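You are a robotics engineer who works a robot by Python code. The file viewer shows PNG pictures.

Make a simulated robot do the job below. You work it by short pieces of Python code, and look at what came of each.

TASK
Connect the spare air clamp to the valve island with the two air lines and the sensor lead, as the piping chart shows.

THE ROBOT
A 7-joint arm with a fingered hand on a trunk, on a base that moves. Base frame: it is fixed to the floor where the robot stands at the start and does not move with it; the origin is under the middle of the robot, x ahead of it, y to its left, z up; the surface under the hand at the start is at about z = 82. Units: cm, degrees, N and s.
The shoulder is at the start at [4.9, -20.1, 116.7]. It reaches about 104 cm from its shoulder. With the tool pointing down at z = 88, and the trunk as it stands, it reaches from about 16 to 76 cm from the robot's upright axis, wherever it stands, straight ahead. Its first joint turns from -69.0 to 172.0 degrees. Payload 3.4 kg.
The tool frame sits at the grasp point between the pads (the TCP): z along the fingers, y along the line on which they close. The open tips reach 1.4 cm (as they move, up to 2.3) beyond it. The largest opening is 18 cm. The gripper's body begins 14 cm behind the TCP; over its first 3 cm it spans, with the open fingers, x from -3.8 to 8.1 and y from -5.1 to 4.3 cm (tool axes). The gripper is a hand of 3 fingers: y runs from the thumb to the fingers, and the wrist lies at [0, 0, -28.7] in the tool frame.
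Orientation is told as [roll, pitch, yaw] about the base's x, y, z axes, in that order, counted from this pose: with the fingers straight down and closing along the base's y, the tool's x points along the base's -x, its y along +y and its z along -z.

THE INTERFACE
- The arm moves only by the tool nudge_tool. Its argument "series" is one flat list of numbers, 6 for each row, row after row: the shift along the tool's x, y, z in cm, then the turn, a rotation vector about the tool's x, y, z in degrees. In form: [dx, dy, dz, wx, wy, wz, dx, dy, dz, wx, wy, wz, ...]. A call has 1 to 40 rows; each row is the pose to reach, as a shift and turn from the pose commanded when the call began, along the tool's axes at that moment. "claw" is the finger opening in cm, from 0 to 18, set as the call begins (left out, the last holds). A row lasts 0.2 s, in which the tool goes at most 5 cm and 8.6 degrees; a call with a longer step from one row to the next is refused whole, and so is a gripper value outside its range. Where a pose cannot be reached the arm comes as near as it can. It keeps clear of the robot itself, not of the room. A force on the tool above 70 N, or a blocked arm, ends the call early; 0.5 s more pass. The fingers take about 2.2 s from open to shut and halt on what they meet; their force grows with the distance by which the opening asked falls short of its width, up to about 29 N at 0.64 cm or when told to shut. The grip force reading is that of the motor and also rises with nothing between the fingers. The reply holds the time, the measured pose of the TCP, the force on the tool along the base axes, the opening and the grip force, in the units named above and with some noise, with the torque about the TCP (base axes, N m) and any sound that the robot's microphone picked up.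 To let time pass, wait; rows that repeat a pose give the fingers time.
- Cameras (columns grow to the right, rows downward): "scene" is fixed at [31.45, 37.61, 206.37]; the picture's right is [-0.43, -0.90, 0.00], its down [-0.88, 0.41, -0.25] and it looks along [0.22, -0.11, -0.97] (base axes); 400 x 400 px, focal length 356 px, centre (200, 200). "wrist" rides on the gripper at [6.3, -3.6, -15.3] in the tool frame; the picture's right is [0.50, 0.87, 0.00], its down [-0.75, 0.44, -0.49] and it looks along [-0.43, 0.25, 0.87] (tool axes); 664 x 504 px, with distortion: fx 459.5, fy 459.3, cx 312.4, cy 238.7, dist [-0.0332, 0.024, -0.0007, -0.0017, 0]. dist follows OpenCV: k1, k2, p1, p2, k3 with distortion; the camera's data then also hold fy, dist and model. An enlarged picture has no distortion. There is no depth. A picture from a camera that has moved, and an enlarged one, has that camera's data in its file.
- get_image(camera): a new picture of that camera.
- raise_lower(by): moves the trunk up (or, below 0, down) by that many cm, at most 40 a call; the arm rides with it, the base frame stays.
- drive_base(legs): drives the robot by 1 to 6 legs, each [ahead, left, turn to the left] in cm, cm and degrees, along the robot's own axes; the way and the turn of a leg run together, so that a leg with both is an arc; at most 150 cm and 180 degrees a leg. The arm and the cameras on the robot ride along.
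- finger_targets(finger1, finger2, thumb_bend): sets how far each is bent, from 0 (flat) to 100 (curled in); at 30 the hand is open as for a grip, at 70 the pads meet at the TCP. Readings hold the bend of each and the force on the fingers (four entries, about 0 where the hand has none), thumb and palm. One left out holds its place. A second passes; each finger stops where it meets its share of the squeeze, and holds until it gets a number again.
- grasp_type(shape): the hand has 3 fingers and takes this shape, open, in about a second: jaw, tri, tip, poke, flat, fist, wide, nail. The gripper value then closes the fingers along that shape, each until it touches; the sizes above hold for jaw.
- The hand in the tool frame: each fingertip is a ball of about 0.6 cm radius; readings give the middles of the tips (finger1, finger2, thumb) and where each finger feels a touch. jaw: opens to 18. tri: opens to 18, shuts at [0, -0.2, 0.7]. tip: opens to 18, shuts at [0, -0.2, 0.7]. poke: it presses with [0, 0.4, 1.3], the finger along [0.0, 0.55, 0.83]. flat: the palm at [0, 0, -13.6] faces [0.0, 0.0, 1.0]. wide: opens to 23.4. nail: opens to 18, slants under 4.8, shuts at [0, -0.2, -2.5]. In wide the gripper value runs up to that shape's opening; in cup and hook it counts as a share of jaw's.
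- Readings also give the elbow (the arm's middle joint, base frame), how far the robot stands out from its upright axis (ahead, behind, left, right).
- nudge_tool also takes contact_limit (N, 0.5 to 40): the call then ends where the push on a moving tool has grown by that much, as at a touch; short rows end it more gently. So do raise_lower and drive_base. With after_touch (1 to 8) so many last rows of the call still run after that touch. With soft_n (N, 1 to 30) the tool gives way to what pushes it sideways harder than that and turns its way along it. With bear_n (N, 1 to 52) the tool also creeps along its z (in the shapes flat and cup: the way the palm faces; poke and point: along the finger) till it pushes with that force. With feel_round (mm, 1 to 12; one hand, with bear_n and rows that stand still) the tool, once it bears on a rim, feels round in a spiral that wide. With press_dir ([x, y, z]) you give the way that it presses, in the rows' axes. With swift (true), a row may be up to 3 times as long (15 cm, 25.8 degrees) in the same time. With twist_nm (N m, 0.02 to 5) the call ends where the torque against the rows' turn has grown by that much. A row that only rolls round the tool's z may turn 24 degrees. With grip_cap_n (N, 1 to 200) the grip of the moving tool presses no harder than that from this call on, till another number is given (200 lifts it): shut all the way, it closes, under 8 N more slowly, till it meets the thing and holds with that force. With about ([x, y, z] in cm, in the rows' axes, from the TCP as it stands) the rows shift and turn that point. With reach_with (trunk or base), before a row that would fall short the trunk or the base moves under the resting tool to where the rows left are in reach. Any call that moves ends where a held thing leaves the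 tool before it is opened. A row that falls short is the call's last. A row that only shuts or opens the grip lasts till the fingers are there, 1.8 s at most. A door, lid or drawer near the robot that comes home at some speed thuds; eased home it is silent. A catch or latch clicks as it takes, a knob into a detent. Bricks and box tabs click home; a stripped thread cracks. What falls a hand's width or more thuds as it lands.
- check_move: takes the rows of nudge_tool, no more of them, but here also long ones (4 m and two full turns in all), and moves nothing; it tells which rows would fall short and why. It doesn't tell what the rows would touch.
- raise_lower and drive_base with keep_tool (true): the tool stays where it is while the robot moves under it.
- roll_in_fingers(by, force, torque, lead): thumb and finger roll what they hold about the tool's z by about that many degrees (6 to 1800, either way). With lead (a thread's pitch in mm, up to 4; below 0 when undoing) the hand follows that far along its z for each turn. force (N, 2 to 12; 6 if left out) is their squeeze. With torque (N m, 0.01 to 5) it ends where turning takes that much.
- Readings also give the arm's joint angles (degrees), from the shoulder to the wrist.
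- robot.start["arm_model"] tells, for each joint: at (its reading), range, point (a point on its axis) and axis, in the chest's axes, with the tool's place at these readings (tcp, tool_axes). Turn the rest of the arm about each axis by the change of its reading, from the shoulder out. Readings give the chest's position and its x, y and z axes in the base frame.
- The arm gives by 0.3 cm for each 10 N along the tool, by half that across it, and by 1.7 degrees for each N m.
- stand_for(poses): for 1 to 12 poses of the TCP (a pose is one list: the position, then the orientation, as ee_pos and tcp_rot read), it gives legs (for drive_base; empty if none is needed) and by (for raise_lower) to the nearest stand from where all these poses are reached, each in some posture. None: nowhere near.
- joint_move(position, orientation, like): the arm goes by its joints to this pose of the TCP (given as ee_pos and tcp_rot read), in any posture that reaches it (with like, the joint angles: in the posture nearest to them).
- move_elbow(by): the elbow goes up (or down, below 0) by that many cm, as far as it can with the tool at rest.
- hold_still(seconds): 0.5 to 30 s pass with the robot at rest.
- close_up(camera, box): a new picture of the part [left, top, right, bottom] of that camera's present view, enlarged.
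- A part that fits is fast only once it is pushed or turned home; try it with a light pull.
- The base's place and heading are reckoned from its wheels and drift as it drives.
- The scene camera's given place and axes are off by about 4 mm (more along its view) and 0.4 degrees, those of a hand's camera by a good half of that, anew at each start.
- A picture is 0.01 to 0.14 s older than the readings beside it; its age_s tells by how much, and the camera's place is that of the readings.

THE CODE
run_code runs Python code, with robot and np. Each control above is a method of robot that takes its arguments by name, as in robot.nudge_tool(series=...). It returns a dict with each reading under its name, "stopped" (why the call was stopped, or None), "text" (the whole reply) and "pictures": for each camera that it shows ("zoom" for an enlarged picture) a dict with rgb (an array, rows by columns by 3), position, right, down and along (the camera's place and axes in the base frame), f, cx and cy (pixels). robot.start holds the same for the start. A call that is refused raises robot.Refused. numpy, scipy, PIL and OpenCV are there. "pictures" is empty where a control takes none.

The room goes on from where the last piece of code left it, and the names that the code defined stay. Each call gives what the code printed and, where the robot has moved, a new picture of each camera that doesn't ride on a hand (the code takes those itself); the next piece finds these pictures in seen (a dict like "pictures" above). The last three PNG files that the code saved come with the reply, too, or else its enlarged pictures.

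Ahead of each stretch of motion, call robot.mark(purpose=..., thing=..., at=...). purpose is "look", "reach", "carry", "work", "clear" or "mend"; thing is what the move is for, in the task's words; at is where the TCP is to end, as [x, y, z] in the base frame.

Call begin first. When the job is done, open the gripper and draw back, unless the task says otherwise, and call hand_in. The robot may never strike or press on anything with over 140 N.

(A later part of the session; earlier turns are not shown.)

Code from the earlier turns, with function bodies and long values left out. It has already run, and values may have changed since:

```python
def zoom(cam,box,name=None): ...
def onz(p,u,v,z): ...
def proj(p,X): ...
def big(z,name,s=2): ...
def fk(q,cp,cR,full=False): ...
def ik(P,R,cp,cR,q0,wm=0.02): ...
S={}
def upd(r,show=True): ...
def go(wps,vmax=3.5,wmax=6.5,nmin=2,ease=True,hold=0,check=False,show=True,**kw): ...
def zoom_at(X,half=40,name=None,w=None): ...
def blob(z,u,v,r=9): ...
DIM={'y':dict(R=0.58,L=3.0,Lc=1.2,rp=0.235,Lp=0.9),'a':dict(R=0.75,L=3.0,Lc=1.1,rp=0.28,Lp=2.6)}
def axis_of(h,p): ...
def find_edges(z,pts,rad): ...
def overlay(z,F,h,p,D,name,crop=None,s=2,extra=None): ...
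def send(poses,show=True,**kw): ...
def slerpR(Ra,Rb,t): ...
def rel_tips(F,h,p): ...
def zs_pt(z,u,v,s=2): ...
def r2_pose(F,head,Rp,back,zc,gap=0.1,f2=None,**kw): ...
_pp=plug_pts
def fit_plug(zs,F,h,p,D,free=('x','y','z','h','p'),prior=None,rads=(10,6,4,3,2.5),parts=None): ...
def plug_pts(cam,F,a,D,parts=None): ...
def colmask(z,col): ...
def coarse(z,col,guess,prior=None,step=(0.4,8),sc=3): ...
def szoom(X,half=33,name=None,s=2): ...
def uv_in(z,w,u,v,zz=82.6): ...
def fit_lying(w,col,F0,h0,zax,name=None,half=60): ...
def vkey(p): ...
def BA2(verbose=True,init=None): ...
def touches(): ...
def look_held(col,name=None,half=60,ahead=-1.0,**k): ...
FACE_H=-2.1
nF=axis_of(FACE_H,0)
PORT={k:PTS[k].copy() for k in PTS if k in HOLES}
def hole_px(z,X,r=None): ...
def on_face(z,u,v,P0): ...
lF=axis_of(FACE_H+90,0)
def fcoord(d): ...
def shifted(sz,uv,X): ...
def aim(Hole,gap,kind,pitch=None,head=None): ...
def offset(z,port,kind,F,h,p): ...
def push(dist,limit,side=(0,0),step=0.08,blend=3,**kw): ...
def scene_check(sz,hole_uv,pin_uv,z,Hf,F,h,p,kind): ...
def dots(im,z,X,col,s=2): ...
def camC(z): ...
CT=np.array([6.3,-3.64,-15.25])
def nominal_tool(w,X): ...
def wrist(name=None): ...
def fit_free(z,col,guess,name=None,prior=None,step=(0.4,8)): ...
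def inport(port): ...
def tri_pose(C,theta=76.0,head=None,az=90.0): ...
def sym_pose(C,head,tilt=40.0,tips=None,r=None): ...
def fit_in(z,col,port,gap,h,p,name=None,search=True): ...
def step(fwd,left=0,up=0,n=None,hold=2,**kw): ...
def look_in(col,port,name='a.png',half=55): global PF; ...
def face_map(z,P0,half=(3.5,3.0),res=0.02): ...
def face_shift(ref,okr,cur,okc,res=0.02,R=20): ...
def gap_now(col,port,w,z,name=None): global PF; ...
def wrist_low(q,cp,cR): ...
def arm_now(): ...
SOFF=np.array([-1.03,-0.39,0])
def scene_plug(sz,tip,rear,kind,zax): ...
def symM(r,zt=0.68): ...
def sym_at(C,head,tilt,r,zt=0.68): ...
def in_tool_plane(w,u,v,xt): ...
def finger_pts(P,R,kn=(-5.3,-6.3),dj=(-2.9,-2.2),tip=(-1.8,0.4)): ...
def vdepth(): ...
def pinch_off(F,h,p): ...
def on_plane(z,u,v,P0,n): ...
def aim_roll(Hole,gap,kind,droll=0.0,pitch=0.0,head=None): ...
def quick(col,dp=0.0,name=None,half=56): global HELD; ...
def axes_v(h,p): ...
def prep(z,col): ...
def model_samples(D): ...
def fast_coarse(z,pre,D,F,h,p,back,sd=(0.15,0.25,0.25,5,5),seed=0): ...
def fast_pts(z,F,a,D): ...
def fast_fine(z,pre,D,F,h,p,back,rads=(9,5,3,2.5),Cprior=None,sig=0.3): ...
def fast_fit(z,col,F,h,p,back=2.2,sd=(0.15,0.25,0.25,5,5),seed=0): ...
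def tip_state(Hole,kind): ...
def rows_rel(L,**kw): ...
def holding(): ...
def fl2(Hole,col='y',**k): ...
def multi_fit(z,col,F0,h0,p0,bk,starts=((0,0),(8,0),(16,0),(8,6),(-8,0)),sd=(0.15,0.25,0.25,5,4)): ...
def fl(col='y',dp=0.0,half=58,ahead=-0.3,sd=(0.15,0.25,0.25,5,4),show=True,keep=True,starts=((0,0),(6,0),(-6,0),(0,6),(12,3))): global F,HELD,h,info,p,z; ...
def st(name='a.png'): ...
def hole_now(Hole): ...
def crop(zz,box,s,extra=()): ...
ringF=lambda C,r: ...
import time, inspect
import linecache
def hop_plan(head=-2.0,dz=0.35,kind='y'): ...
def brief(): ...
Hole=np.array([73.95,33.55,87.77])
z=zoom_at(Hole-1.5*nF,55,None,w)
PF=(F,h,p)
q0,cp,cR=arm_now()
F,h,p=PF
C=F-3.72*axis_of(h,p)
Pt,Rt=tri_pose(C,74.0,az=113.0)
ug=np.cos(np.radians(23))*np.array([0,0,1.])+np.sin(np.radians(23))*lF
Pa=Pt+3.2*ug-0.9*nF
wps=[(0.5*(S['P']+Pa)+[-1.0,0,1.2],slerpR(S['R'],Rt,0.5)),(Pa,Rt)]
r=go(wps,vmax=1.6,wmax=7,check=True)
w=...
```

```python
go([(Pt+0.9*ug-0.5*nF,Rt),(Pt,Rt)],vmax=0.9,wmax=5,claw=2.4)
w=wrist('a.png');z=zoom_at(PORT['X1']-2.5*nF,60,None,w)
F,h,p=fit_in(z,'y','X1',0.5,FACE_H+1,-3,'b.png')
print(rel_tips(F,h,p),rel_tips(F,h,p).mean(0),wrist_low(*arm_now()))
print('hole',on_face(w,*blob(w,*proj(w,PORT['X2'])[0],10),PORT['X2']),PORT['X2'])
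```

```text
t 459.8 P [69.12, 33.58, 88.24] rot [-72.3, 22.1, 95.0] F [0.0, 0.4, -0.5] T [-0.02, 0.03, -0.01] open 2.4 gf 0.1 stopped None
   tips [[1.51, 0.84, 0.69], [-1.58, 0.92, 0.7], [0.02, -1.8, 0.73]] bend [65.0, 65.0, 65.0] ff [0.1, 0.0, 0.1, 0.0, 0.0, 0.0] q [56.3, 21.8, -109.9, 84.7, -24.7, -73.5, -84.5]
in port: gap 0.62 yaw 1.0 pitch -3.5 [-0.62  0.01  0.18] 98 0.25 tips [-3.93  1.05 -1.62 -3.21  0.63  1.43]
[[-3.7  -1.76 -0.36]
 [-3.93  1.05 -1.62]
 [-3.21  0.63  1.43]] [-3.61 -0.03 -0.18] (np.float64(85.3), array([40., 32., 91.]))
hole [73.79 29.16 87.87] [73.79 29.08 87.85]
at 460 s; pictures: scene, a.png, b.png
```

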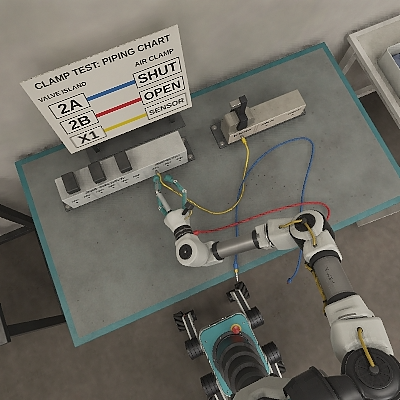

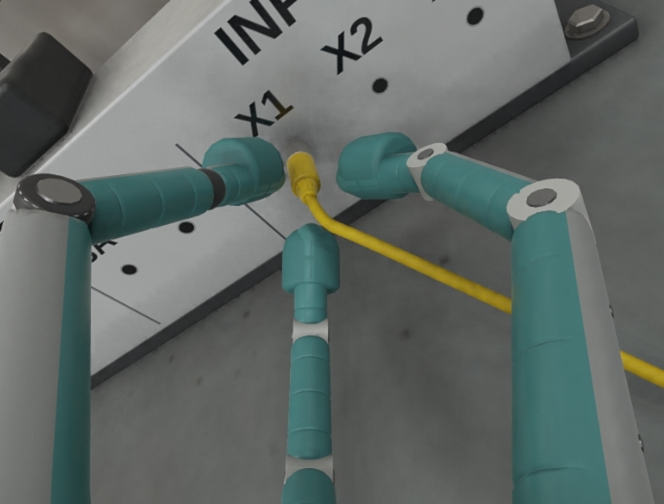

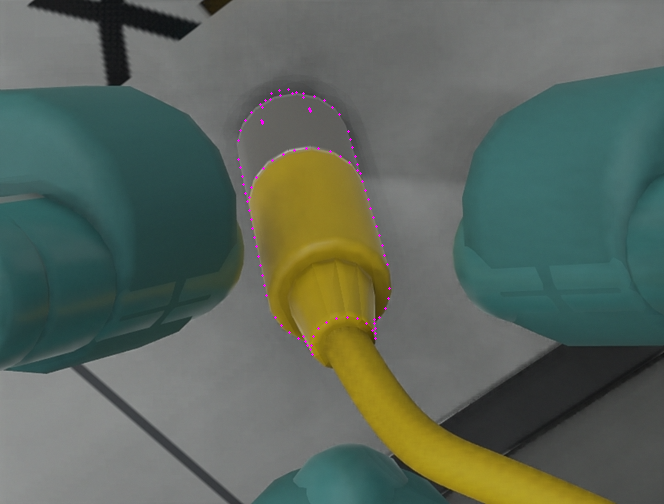

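```python
PF=(F,h,p)
robot.mark(purpose='work',thing='sensor lead plug into X1',at=[float(x) for x in S['P']+0.6*nF])
r=send([(S['P']-0.1*nF+[0,0,0.05],S['R'])]*4,claw=0.1,grip_cap_n=13);touches();print(r.get('mean force'))
w=wrist();z=zoom_at(PORT['X1']-2.5*nF,60,'a.png',w)
```

```text
t 461.1 P [68.91, 33.74, 88.34] rot [-72.3, 22.1, 95.0] F [0.3, -0.2, 0.2] T [-0.01, 0.04, -0.02] open 0.14 gf 9.1 stopped None
   tips [[0.77, 0.36, 0.74], [-0.65, 0.45, 0.65], [-0.02, -0.63, 0.67]] bend [69.0, 69.0, 70.0] ff [5.1, 4.5, 0.0, 0.0, 5.1, 0.1] q [56.3, 21.9, -109.8, 85.0, -24.7, -73.7, -84.6]
   touch 0 tip [69.58 32.87 88.1 ] d [ 0.11  0.45 -0.17]
   touch 1 tip [69.36 34.15 87.52] d [ 0.07 -0.29  0.31]
   touch 2 tip [69.72 33.98 88.7 ] d [ 0.15 -0.12 -0.49]
[-0.26, 0.62, -0.01]
at 461 s; pictures: scene, a.png
```

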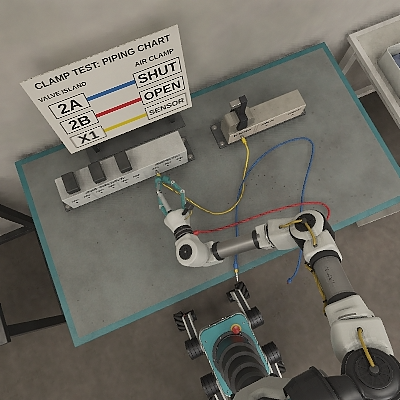

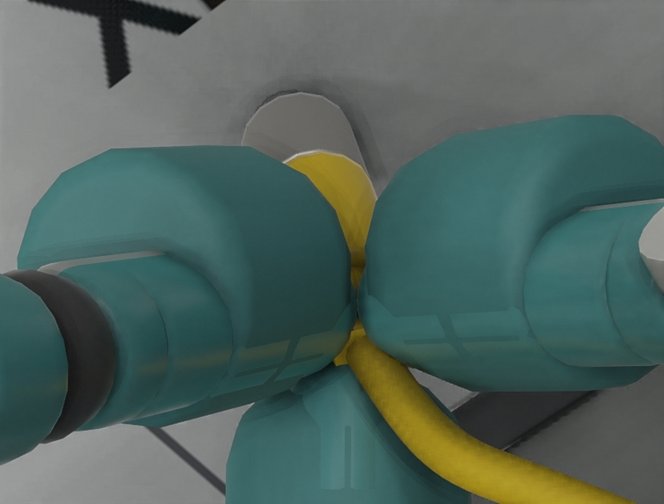

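```python
r=step(1.35,-0.05,-0.15,hold=2,contact_limit=17);touches();print(r['text'][-400:])
w=wrist();z=zoom_at(PORT['X1']-1.5*nF,45,'a.png',w);sz=szoom(PORT['X1']+[-1,0,0],12,'b.png')
```

```text
t 464.1 P [69.55, 33.79, 88.18] rot [-72.7, 22.3, 95.0] F [-15.6, 1.2, 2.2] T [-0.03, -0.05, -0.02] open 0.32 gf 13.1 stopped None
   tips [[0.77, 0.36, 0.74], [-0.69, 0.47, 0.74], [-0.02, -0.49, 0.55]] bend [69.0, 69.0, 71.0] ff [11.9, 7.9, 0.0, 0.0, 11.8, 0.1] q [56.4, 21.3, -109.8, 83.1, -24.9, -72.2, -84.1]
   mean [-13.91, 0.07, 1.93] ['heard: snap']
   touch 0 tip [70.23 32.92 87.95] d [ 0.    0.38 -0.13]
   touch 1 tip [70.08 34.22 87.3 ] d [-0.02 -0.37  0.19]
   touch 2 tip [70.21 33.98 88.45] d [ 0.44 -0.14 -0.14]
gles: [56.4, 21.3, -109.8, 83.1, -24.9, -72.2, -84.1]
elbow: [30.99, 3.55, 111.17]
joints allow a turn about the tool's z of: [310.0, -110.0]
trunk travel left (down, up): [-43.2, 11.1]
robot x, y, heading: [-1.47, 35.22, -0.4]
stands out: [72.3, 25.6, 25.7, 39.7]
chest position: [-0.61, 34.89, 132.57]
chest axes: [[1.0, -0.0052, -0.0079], [0.0052, 1.0, 0.0028], [0.0079, -0.0028, 1.0]]
heard: snap
at 464 s; pictures: scene, a.png, b.png
```

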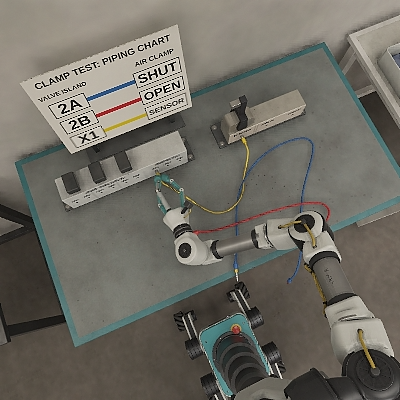

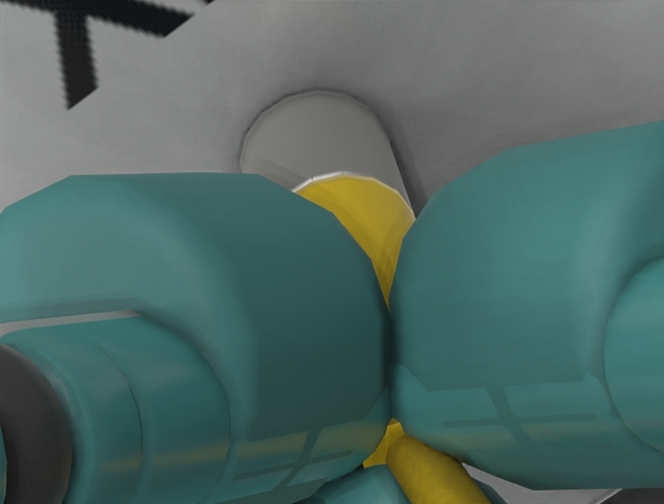

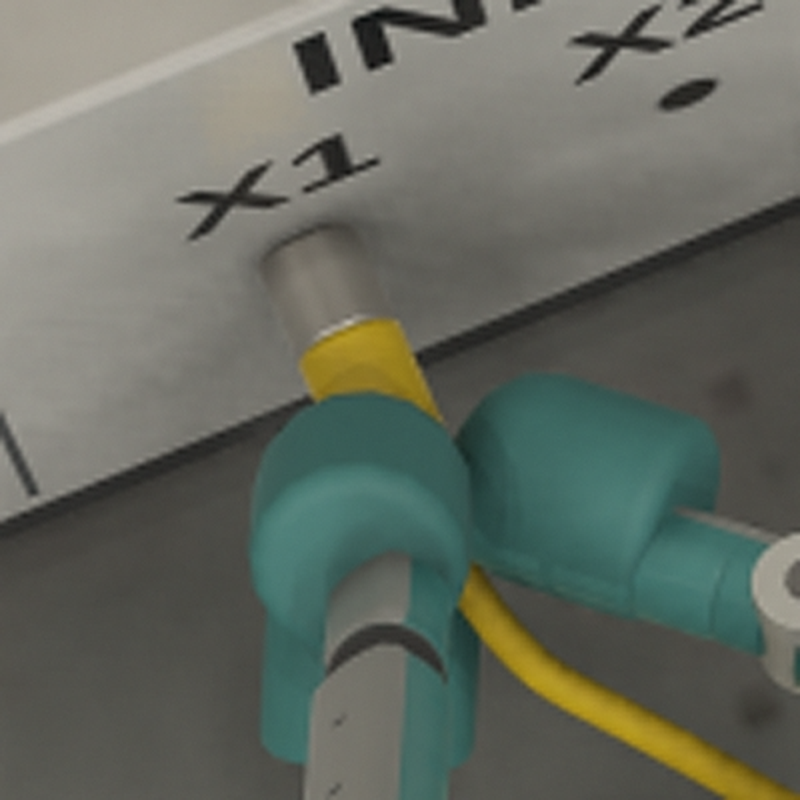

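```python
robot.mark(purpose='work',thing='sensor lead plug in X1, light pull',at=[float(x) for x in S['P']-0.5*nF])
step(-1.1,0,0.03,n=6,hold=2);touches()
w=wrist();sz=szoom(PORT['X1']+[-1,0,0],12,'a.png')
```

```text
t 466.0 P [69.41, 33.56, 88.36] rot [-72.8, 22.3, 94.8] F [2.9, 0.9, 0.3] T [-0.03, -0.04, -0.02] open 0.17 gf 13.0 stopped None
   tips [[0.72, 0.3, 0.7], [-0.62, 0.43, 0.71], [0.0, -0.59, 0.71]] bend [70.0, 69.0, 70.0] ff [8.0, 6.1, 0.0, 0.1, 6.3, 0.1] q [56.2, 21.8, -109.7, 84.0, -25.3, -73.0, -84.3]
   mean [2.33, 1.03, 0.31] []
   touch 0 tip [70.06 32.76 88.18] d [ 0.07  0.43 -0.08]
   touch 1 tip [69.93 33.94 87.55] d [ 0.06 -0.24  0.25]
   touch 2 tip [70.25 33.77 88.69] d [ 0.11 -0.12 -0.37]
at 466 s; pictures: scene, a.png
```

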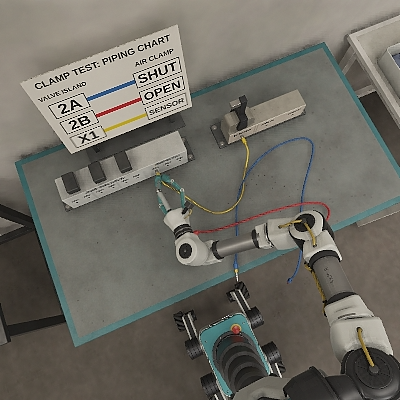

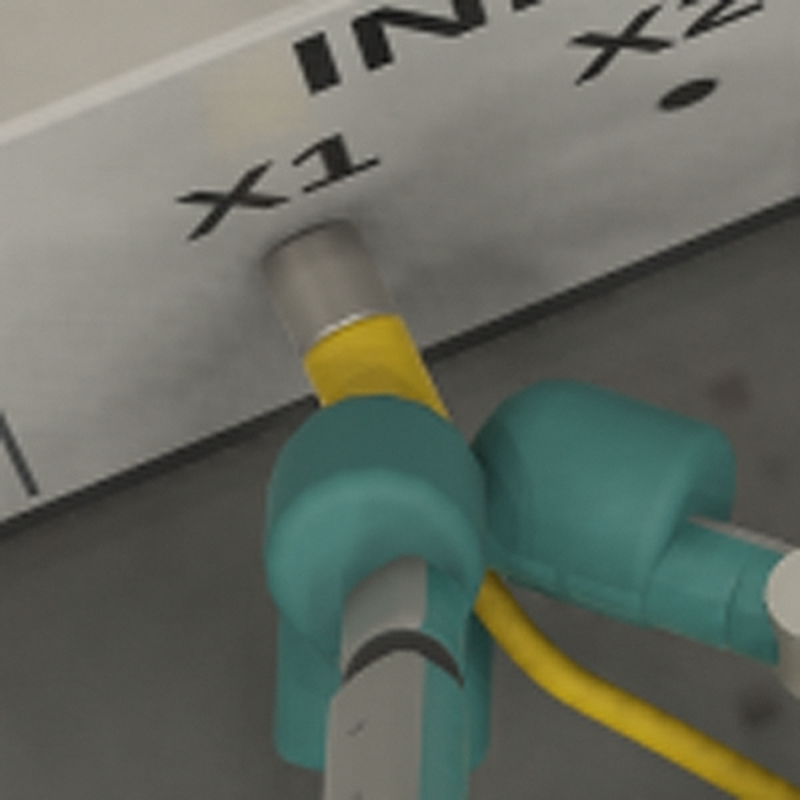

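```python
step(-0.35,0,0.0,n=2,hold=2)
w=wrist();sz=szoom(PORT['X1']+[-1,0,0],12,'a.png')
robot.mark(purpose='clear',thing='sensor lead plug in X1',at=[float(x) for x in S['P']+6*ug-2.5*nF])
send([(S['P']+0.25*nF,S['R'])]*3,claw=3.6)
go([(S['P']+2.5*ug-0.5*nF,S['R']),(S['P']+6.0*ug-2.5*nF,S['R'])],vmax=2.0)
w=wrist('b.png')
s2=zoom('scene',[160,110,360,310]);big(s2,'c.png',2)
```

```text
t 466.9 P [69.17, 33.5, 88.35] rot [-72.9, 22.3, 94.7] F [9.2, 1.1, 0.3] T [-0.03, -0.05, 0.04] open 0.2 gf 13.2 stopped None
   tips [[0.58, 0.25, 0.71], [-0.62, 0.43, 0.71], [0.0, -0.59, 0.71]] bend [70.0, 69.0, 70.0] ff [7.3, 5.5, 0.1, 0.0, 5.1, 0.0] q [56.1, 22.0, -109.6, 84.4, -25.5, -73.4, -84.4]
   mean [8.58, 1.24, -0.01] []
t 467.9 P [69.12, 33.49, 88.24] rot [-72.7, 22.4, 94.8] F [-0.5, -0.1, -0.3] T [0.0, 0.01, 0.01] open 3.66 gf 0.0 stopped None
   tips [[2.24, 1.27, 0.75], [-2.22, 1.18, 0.81], [0.03, -2.44, 0.74]] bend [62.0, 62.0, 62.0] ff [0.1, 0.0, 0.0, 0.0, 0.1, 0.1] q [56.0, 21.8, -109.6, 84.3, -25.4, -73.3, -84.4]
t 469.6 P [66.57, 36.06, 93.72] rot [-72.5, 22.4, 94.9] F [-0.6, -0.6, 0.1] T [-0.01, -0.02, 0.02] open 3.58 gf 0.1 stopped None
   tips [[2.07, 1.17, 0.76], [-2.22, 1.18, 0.81], [0.03, -2.44, 0.74]] bend [62.0, 62.0, 62.0] ff [0.0, 0.1, 0.1, 0.0, 0.1, 0.0] q [58.6, 22.0, -108.2, 94.7, -21.8, -80.9, -90.6]
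at 470 s; pictures: scene, a.png, b.png, c.png
```

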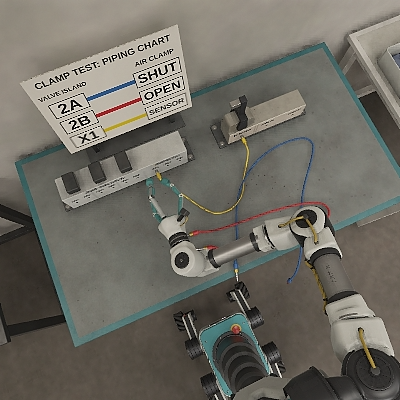

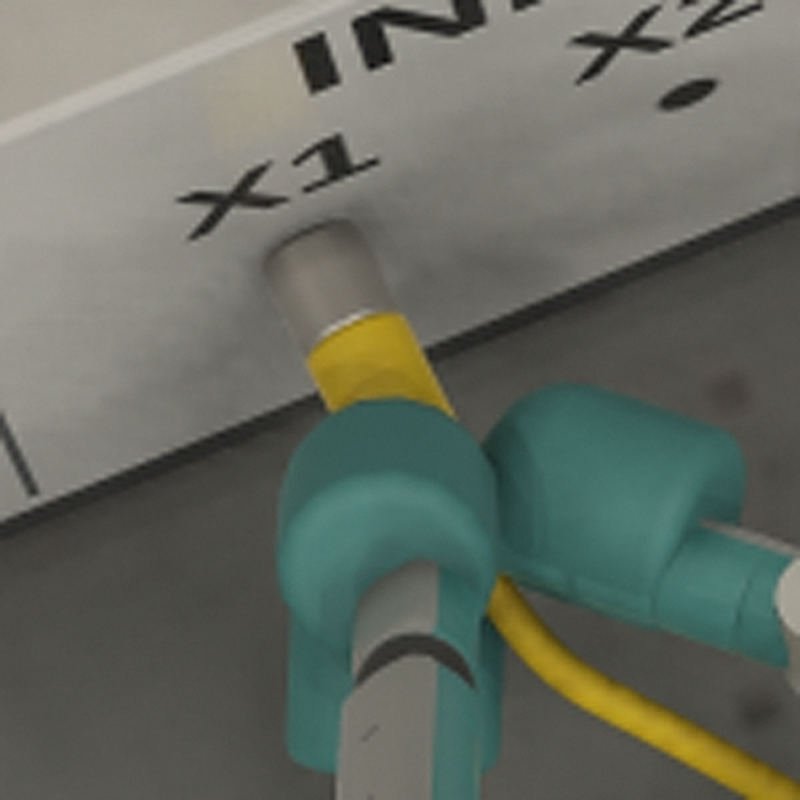

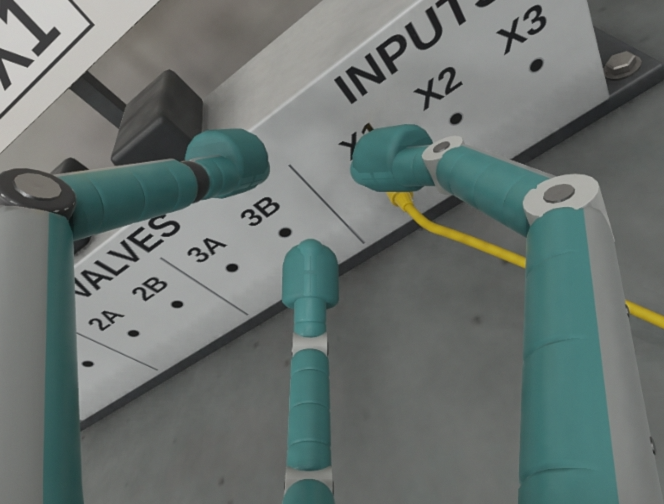

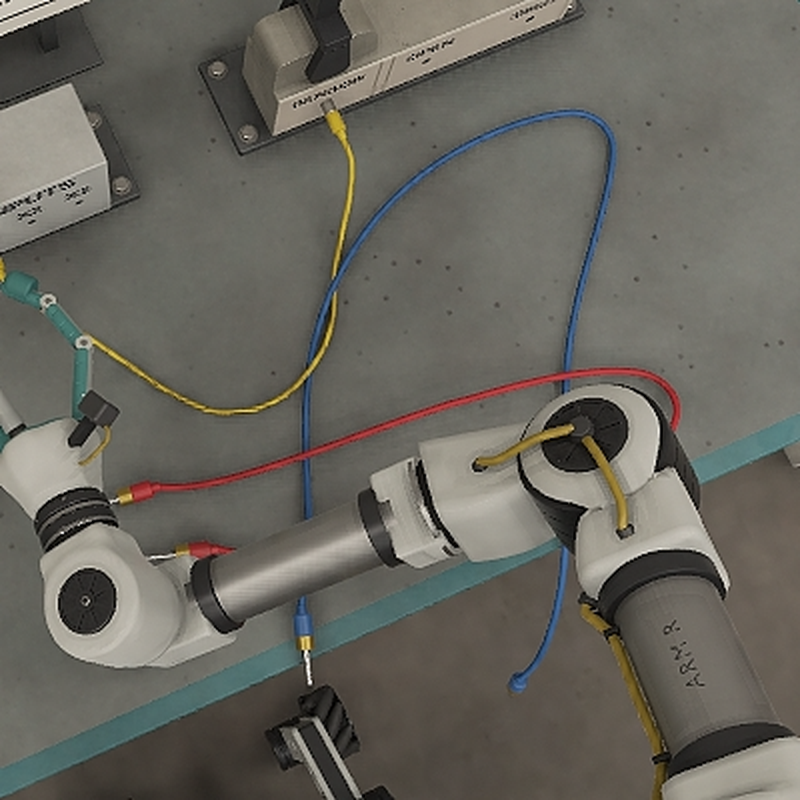

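```python
sc0=robot.start['pictures']['scene']
for nm,(u,v) in (('a.png',(236,270)),('b.png',(194,234)),('c.png',(288,278))):
    zz=zoom('scene',[u-14,v-14,u+14,v+14]);big(zz,nm,2)
    globals()['Z'+nm[0]]=zz
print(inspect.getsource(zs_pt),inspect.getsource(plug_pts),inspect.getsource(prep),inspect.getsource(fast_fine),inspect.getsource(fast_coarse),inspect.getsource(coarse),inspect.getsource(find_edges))
```

```text
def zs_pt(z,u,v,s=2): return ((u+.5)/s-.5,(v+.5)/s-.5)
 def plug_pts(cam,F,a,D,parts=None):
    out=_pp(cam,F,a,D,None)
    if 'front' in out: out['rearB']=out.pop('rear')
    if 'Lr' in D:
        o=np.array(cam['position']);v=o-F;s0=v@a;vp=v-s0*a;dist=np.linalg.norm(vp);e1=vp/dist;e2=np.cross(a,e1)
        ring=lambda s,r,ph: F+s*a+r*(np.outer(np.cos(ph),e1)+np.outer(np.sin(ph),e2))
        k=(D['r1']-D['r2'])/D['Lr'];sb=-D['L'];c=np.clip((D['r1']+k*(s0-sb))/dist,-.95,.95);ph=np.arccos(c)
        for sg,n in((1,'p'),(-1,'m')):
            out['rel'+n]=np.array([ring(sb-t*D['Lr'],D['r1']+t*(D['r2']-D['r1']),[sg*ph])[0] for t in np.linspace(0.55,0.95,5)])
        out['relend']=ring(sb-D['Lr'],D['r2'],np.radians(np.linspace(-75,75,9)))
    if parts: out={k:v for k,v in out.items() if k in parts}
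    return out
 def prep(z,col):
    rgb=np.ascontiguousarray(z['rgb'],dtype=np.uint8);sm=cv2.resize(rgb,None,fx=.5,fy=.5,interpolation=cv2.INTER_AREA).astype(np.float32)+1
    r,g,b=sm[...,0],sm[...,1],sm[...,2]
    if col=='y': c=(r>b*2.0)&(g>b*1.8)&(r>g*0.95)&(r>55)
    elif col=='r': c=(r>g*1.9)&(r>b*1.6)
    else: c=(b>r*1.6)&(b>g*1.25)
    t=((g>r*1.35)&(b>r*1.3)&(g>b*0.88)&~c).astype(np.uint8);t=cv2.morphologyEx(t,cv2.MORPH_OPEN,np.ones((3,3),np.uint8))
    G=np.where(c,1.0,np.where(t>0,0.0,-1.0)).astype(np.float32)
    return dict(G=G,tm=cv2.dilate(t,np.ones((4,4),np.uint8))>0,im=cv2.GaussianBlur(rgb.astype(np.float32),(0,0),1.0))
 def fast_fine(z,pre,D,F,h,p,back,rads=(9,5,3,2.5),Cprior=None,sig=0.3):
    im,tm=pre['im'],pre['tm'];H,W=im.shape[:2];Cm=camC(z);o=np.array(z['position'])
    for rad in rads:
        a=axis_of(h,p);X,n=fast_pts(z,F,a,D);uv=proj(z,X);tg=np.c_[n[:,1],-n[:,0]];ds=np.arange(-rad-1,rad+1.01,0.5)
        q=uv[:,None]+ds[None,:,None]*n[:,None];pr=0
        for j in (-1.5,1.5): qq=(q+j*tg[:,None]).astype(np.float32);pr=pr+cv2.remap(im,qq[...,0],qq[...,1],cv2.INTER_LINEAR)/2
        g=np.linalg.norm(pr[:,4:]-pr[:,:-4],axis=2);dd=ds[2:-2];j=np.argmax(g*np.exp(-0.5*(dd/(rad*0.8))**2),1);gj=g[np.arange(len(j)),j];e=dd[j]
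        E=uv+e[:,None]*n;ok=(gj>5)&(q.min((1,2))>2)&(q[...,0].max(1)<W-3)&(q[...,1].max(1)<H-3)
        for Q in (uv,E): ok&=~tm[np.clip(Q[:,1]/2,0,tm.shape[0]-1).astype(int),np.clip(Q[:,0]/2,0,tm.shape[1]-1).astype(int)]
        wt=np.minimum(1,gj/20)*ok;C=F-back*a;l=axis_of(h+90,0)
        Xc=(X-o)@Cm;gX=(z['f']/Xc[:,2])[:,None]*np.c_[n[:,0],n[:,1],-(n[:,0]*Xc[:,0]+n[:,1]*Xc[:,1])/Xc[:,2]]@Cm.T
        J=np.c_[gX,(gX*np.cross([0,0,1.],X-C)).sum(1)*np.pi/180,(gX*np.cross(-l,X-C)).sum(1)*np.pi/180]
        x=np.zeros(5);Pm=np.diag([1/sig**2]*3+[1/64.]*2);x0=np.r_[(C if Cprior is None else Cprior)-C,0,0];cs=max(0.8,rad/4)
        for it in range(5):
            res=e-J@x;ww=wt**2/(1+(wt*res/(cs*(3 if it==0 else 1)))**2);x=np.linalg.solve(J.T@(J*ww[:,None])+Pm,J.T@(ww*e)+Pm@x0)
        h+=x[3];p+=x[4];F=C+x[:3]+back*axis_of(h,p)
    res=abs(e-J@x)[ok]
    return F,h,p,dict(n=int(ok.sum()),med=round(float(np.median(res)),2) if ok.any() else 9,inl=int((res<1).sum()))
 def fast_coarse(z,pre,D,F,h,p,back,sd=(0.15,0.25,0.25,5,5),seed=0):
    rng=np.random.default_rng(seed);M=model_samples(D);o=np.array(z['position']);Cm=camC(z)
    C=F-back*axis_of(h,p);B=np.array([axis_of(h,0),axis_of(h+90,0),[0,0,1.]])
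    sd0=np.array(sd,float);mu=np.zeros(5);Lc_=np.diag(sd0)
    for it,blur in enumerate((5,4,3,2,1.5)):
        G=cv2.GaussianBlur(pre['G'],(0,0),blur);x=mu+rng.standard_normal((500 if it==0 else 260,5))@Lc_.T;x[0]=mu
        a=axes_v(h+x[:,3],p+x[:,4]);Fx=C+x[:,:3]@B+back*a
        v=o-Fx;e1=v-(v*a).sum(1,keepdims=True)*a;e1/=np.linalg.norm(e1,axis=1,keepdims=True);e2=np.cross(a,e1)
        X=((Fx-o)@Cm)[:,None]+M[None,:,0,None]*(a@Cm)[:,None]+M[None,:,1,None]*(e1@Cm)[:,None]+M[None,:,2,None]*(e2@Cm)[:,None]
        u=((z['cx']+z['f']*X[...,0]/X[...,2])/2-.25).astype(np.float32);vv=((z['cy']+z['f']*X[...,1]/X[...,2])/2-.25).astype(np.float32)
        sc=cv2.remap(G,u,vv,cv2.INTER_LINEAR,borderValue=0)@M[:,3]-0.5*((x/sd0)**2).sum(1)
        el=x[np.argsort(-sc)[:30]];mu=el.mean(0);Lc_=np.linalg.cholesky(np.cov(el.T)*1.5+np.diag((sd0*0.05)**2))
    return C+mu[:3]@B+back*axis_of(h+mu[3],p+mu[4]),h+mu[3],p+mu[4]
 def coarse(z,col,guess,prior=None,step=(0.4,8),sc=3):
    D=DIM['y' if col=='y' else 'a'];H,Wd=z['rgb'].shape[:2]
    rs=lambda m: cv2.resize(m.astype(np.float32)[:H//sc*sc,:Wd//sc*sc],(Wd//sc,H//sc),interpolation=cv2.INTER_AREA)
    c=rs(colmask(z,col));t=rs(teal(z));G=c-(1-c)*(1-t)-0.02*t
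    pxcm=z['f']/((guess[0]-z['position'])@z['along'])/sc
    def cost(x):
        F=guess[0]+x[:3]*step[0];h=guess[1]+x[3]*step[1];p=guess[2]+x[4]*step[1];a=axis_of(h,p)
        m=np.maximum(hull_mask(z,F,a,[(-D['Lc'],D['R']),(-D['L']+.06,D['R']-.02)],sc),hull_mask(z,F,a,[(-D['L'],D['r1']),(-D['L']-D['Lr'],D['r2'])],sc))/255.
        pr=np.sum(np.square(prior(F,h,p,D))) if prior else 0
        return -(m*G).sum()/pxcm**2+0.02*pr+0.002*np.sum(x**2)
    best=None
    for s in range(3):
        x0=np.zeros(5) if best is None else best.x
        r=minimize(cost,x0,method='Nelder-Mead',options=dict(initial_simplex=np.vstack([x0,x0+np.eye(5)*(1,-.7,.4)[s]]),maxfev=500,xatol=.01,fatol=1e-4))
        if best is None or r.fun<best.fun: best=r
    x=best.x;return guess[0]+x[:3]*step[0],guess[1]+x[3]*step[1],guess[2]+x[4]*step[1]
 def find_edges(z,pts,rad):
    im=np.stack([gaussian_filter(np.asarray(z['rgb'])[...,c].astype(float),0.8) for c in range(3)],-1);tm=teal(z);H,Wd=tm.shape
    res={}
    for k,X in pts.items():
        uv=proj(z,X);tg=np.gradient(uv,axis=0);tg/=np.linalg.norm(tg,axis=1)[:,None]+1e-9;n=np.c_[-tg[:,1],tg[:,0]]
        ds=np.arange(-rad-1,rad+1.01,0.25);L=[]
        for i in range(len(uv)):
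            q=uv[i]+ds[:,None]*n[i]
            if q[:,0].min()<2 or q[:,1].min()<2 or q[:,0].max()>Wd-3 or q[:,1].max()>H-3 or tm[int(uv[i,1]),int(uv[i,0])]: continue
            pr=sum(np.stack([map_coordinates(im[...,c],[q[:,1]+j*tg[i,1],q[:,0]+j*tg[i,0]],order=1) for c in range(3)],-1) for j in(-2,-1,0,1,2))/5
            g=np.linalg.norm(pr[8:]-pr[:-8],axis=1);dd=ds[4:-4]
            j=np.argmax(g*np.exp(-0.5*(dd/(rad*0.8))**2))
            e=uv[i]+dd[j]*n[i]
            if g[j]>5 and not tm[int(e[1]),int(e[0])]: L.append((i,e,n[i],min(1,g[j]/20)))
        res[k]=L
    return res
at 470 s; pictures: a.png, b.png, c.png
```

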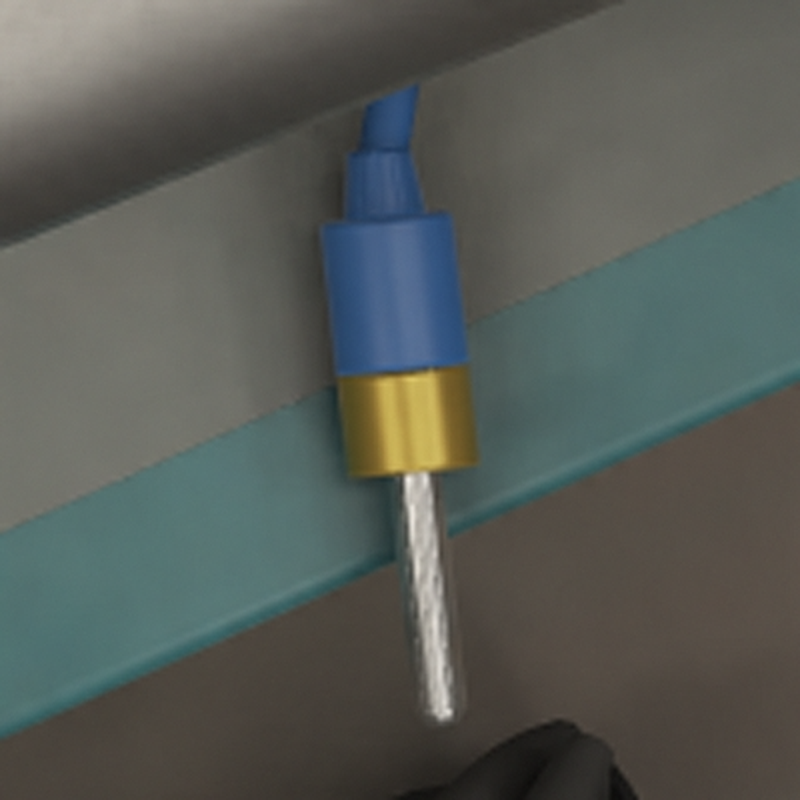

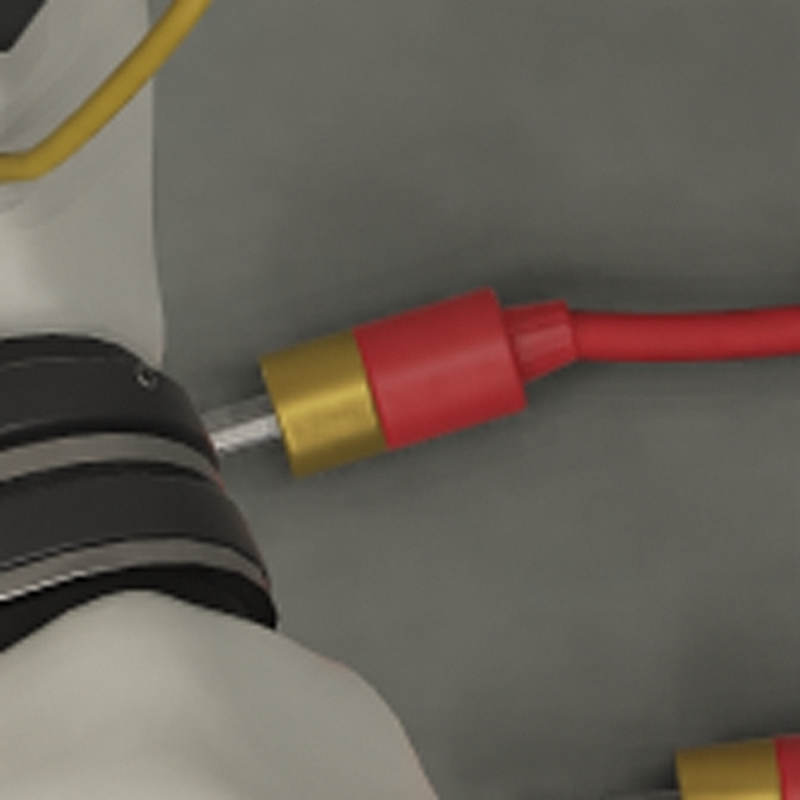

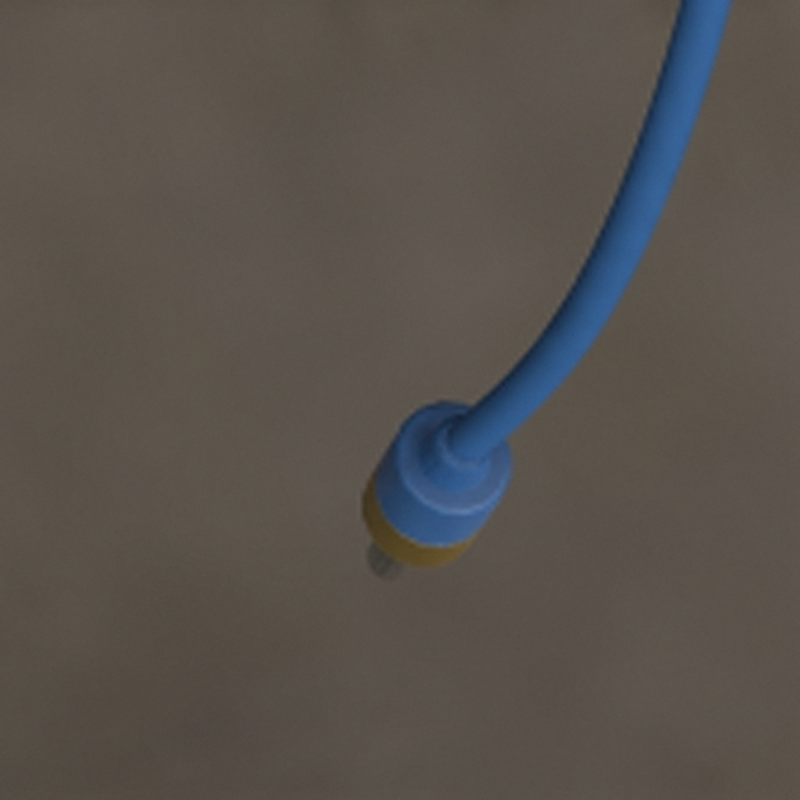

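```python
ZB=82.05+0.8
def sp(Z,u,v,zz=ZB): return onz(Z,*zs_pt(Z,u,v),zz)+SOFF
fr,re_,tp,cb,rl=sp(Za,414,471),sp(Za,388,219),sp(Za,443,724),sp(Za,404,371),sp(Za,380,151)
print('b1',fr,'head',np.degrees(np.arctan2(*(tp-re_)[[1,0]])),'L',np.linalg.norm(fr-re_),'Lp',np.linalg.norm(tp-fr),'Lc',np.linalg.norm(cb-fr),'Lr',np.linalg.norm(rl-re_),'D',np.linalg.norm(sp(Za,336,375)-sp(Za,468,362)),'pin',np.linalg.norm(sp(Za,405,600)-sp(Za,452,595)))
fr,re_=sp(Zb,278,417),sp(Zb,511,349);Fr1=fr;hr1=np.degrees(np.arctan2(*(fr-re_)[[1,0]]))
print('r1',fr,hr1,np.linalg.norm(fr-re_),'D',np.linalg.norm(sp(Zb,355,329)-sp(Zb,389,447)))
def poly(Z,pts,zz=82.35):
    X=np.array([sp(Z,u,v,zz) for u,v in pts]);print(X[:,:2].round(1).tolist(),'len %.1f'%np.linalg.norm(np.diff(X,axis=0),axis=1).sum());return X
poly(s2,[(150,489),(210,484),(305,457),(430,408),(565,376),(640,374),(675,398),(680,425),(650,460),(560,500),(430,535),(305,550),(205,549)])
poly(s2,[(303,610),(308,500),(307,390),(322,320),(350,255),(410,185),(490,133),(565,114),(603,125),(614,160),(598,230),(575,310),(567,390),(566,545),(555,620),(520,680)])
print(sp(s2,426,61,87.85),sp(s2,328,104,87.85),sp(s2,533,23,87.85))
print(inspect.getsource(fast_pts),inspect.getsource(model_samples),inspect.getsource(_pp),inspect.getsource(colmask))
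```

```text
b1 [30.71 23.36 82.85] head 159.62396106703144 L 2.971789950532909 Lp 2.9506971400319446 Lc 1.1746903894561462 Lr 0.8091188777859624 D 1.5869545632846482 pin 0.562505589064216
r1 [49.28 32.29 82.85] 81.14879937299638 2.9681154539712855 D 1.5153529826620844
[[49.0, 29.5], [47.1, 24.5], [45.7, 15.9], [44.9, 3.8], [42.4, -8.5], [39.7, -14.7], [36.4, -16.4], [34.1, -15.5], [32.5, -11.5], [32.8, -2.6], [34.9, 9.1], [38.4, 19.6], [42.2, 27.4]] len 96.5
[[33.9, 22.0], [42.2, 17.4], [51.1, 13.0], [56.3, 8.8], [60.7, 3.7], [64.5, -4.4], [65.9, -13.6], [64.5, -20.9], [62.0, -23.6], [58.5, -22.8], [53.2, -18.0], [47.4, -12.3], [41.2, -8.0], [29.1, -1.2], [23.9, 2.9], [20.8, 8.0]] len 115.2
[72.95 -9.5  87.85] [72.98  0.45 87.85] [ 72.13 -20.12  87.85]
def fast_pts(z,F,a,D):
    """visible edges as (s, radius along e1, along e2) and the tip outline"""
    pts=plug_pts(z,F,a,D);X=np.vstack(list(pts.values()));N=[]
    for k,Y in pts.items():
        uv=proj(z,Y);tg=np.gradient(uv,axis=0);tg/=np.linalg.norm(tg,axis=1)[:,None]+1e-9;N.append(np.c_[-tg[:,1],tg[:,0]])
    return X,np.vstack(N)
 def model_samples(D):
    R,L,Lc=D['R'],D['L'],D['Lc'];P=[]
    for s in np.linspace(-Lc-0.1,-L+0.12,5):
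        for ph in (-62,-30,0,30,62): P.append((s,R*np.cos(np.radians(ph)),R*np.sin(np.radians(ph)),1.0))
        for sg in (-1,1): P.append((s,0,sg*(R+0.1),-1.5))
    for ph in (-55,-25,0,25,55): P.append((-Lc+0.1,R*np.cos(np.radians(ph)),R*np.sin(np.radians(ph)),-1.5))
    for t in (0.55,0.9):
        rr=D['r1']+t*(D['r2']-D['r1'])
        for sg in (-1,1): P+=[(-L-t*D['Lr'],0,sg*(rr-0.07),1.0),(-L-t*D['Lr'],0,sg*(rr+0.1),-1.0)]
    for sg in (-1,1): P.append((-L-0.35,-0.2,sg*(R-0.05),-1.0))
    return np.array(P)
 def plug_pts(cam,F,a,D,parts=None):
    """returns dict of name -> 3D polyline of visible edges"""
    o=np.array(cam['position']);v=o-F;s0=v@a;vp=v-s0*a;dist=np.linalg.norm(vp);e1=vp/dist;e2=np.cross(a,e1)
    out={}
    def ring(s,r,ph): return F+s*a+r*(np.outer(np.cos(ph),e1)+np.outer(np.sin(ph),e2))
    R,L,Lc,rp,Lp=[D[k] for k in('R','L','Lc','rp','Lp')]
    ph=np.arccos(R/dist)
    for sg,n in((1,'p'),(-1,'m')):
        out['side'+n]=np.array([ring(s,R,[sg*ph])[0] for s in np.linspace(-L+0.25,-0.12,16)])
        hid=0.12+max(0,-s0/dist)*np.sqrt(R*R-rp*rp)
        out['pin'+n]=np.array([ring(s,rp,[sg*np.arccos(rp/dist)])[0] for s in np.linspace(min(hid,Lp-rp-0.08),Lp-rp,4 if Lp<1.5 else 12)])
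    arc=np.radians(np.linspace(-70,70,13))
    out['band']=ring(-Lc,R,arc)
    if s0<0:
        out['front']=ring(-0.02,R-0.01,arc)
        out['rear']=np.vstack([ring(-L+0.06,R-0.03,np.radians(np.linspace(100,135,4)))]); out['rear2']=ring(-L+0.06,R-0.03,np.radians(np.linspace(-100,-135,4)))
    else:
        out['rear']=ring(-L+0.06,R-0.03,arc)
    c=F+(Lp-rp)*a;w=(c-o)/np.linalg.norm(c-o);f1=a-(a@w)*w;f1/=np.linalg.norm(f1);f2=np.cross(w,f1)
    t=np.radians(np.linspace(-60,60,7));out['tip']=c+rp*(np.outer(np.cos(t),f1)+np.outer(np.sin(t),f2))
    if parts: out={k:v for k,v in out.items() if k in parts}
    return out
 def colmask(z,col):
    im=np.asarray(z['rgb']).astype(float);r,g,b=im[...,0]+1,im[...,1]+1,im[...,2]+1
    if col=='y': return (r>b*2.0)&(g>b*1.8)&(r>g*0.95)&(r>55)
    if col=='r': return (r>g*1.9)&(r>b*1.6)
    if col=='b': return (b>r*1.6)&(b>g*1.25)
at 470 s; pictures: none, as the robot has not moved
```

```python
DIM['a']=dict(R=0.79,L=2.98,Lc=1.2,rp=0.275,Lp=2.97,Lr=0.8,r1=0.49,r2=0.38)
PORT['SHUT']=np.array([71.98,-19.95,87.83])
KW=dict(tilt=27.0,az=13.0,roll=-4.0)
def chain(poses,q=None,n=8,show=True):
    q0,cp,cR=arm_now();q=q0.copy() if q is None else q.copy();P,R=(S['P'],S['R']) if len(poses[0])==2 else None
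    for P1,R1 in poses:
        for t in np.linspace(0,1,n+1)[1:]: q,e=ik(P+(P1-P)*t,slerpR(R,R1,t),cp,cR,q,wm=0.005)
        P,R=P1,R1;pts=fk(q,cp,cR,True)[2]
        if show: print(P1.round(0),q.round(0),round(e,2),'elbow',pts[3].round(0),wrist_low(q,cp,cR))
    return q
f2=(-0.4,0.22,0.7)
Pg,Rg=r2_pose(Fr1,hr1,0.79,2.3,82.9,gap=-0.1,f2=f2,**KW)
def at_port(nm,gap=3.5): return r2_pose(PORT[nm]-gap*nF,FACE_H,0.79,2.3,87.85,gap=-0.1,f2=f2,**KW)
chain([(Pg,Rg),at_port('OPEN'),tri_pose(PORT['OPEN']-4*nF,74,az=90),r2_pose(np.array([43.5,30,82.8]),65,0.79,2.3,82.9,f2=f2,**KW),at_port('2B'),tri_pose(PORT['2B']-4*nF,74,az=110),r2_pose(np.array([30.7,23.4,82.8]),160,0.79,2.3,82.9,f2=f2,**KW),at_port('2A'),tri_pose(PORT['2A']-4*nF,74,az=110),at_port('SHUT'),tri_pose(PORT['SHUT']-4*nF,74,az=80)],n=14)
go([(Pg+[0,0,3],Rg)],vmax=3,wmax=7,check=True)
```

```text
[48. 30. 83.] [  52.   49.  -82.  118.   60.  -55. -117.] 0.0 elbow [ 23. -12. 116.] (np.float64(104.5), array([ 38.,  19., 109.]))
[66. -8. 88.] [ 50.  60. -66.  95.  49. -60. -62.] 0.0 elbow [ 18. -17. 119.] (np.float64(106.2), array([ 49.,  -1., 112.]))
[68. -9. 88.] [ 13.  56. -41.  76. -77. -17. -39.] 0.0 elbow [  8. -16. 111.] (np.float64(86.2), array([ 39., -13.,  92.]))
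[41. 28. 83.] [ 37.  55. -78. 131.  37. -59. -91.] 0.0 elbow [ 16. -15. 113.] (np.float64(103.1), array([ 28.,  18., 108.]))
[68. 51. 88.] [ 69.  -6. -95.  65.  44. -77. -23.] 0.0 elbow [ 36.  22. 118.] (np.float64(105.3), array([ 49.,  54., 111.]))
[70. 50. 88.] [ 39.  -2. -84.  59. -39. -65. -97.] 0.0 elbow [ 26.  20. 103.] (np.float64(84.5), array([40., 49., 90.]))
[33. 21. 83.] [ 104.   36. -147.  131.   81.  -37. -172.] 6.79 elbow [ 33.  -6. 137.] (np.float64(105.4), array([ 31.,  19., 112.]))
[68. 55. 88.] [ 69. -14. -95.  55.  45. -75. -25.] 0.0 elbow [ 35.  27. 119.] (np.float64(105.3), array([ 50.,  59., 111.]))
[70. 54. 88.] [ 42.  -9. -88.  51. -37. -66. -94.] 0.0 elbow [ 26.  24. 105.] (np.float64(84.5), array([41., 53., 90.]))
[ 66. -19.  88.] [ 38.  59. -45.  84.  53. -61. -82.] 0.0 elbow [ 16. -17. 117.] (np.float64(107.4), array([ 51., -10., 112.]))
[ 67. -20.  88.] [  4.  34.   4.  64. -62.  15. -78.] 0.0 elbow [  6.  -7. 101.] (np.float64(84.6), array([ 38., -19.,  90.]))
13 every row is in reach
fingertips at the last pose, as now bent (base frame): [[46.8, 28.0, 84.7], [46.3, 31.9, 86.5], [50.2, 30.1, 86.2]]
at 470 s; pictures: scene
```

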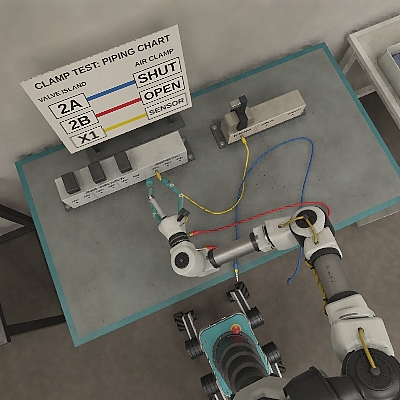

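```python
robot.mark(purpose='reach',thing='red air line, first plug',at=[float(x) for x in Pg])
r=upd(robot.finger_targets(finger1=100,finger2=62,thumb_bend=59.5))
go([(0.45*S['P']+0.55*Pg+[0,0,4.5],slerpR(S['R'],Rg,0.65)),(Pg+[0,0,2.2]+0.15*axis_of(hr1+90,0),Rg)],vmax=3,wmax=7,grip_cap_n=14)
r=upd(robot.finger_targets(finger1=100,finger2=71.3,thumb_bend=59.5))
w=wrist('b.png');z=zoom_at(Fr1-0.3*axis_of(hr1,0),75,None,w)
prior=lambda F,h,p,D:[(F[2]-82.82)/0.15,p/2]
g=coarse(z,'r',(Fr1,hr1,0),prior)
F,h,p,D,info=fit_plug(z,*g,DIM['a'],rads=(8,5,3,2.5),prior=prior);print(F,h,p,info,rel_tips(F,h,p)[1:].ravel())
overlay(z,F,h,p,D,'a.png',s=2)
```

```text
t 470.9 P [66.58, 36.08, 93.72] rot [-72.8, 22.3, 94.9] F [-0.5, -0.9, -0.4] T [0.0, 0.05, -0.04] open 1.68 gf 0.1 stopped None
   tips [[-1.63, -0.96, -0.86], [-2.22, 1.18, 0.81], [-0.06, -3.16, 0.77]] bend [79.0, 62.0, 59.0] ff [0.0, 0.1, 0.0, 0.0, 0.1, 0.0] q [58.5, 22.0, -108.2, 94.6, -21.8, -80.9, -90.6]
t 474.2 P [47.78, 29.47, 85.69] rot [-10.6, -25.3, 97.1] F [0.1, -0.8, -0.2] T [0.02, 0.01, 0.0] open 6.2 gf 0.0 stopped None
   tips [[-3.85, -2.2, -5.88], [-2.22, 1.18, 0.81], [-0.06, -3.16, 0.77]] bend [96.0, 62.0, 59.0] ff [0.0, 0.0, 0.1, 0.0, 0.1, 0.0] q [61.1, 51.0, -91.2, 120.8, 62.0, -52.3, -112.6]
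t 475.2 P [47.8, 29.46, 85.69] rot [-10.6, -25.3, 97.1] F [0.2, 0.6, 0.7] T [0.03, -0.01, 0.0] open 7.12 gf 0.0 stopped None
   tips [[-3.81, -2.17, -7.05], [-0.28, 0.18, 0.6], [-0.06, -3.16, 0.77]] bend [100.0, 71.0, 59.0] ff [0.0, 0.0, 0.1, 0.0, 0.0, 0.1] q [61.1, 51.0, -91.1, 120.8, 62.0, -52.3, -112.6]
[49.09 32.44 82.61] 81.03205953482988 0.05348235161482294 {'n': 121, 'med': 0.28, 'sd': array([0.  , 0.03, 0.03, 0.09, 0.25])} [-2.66  0.96  2.54 -2.12 -2.33  2.85]
at 475 s; pictures: scene, b.png, a.png
```

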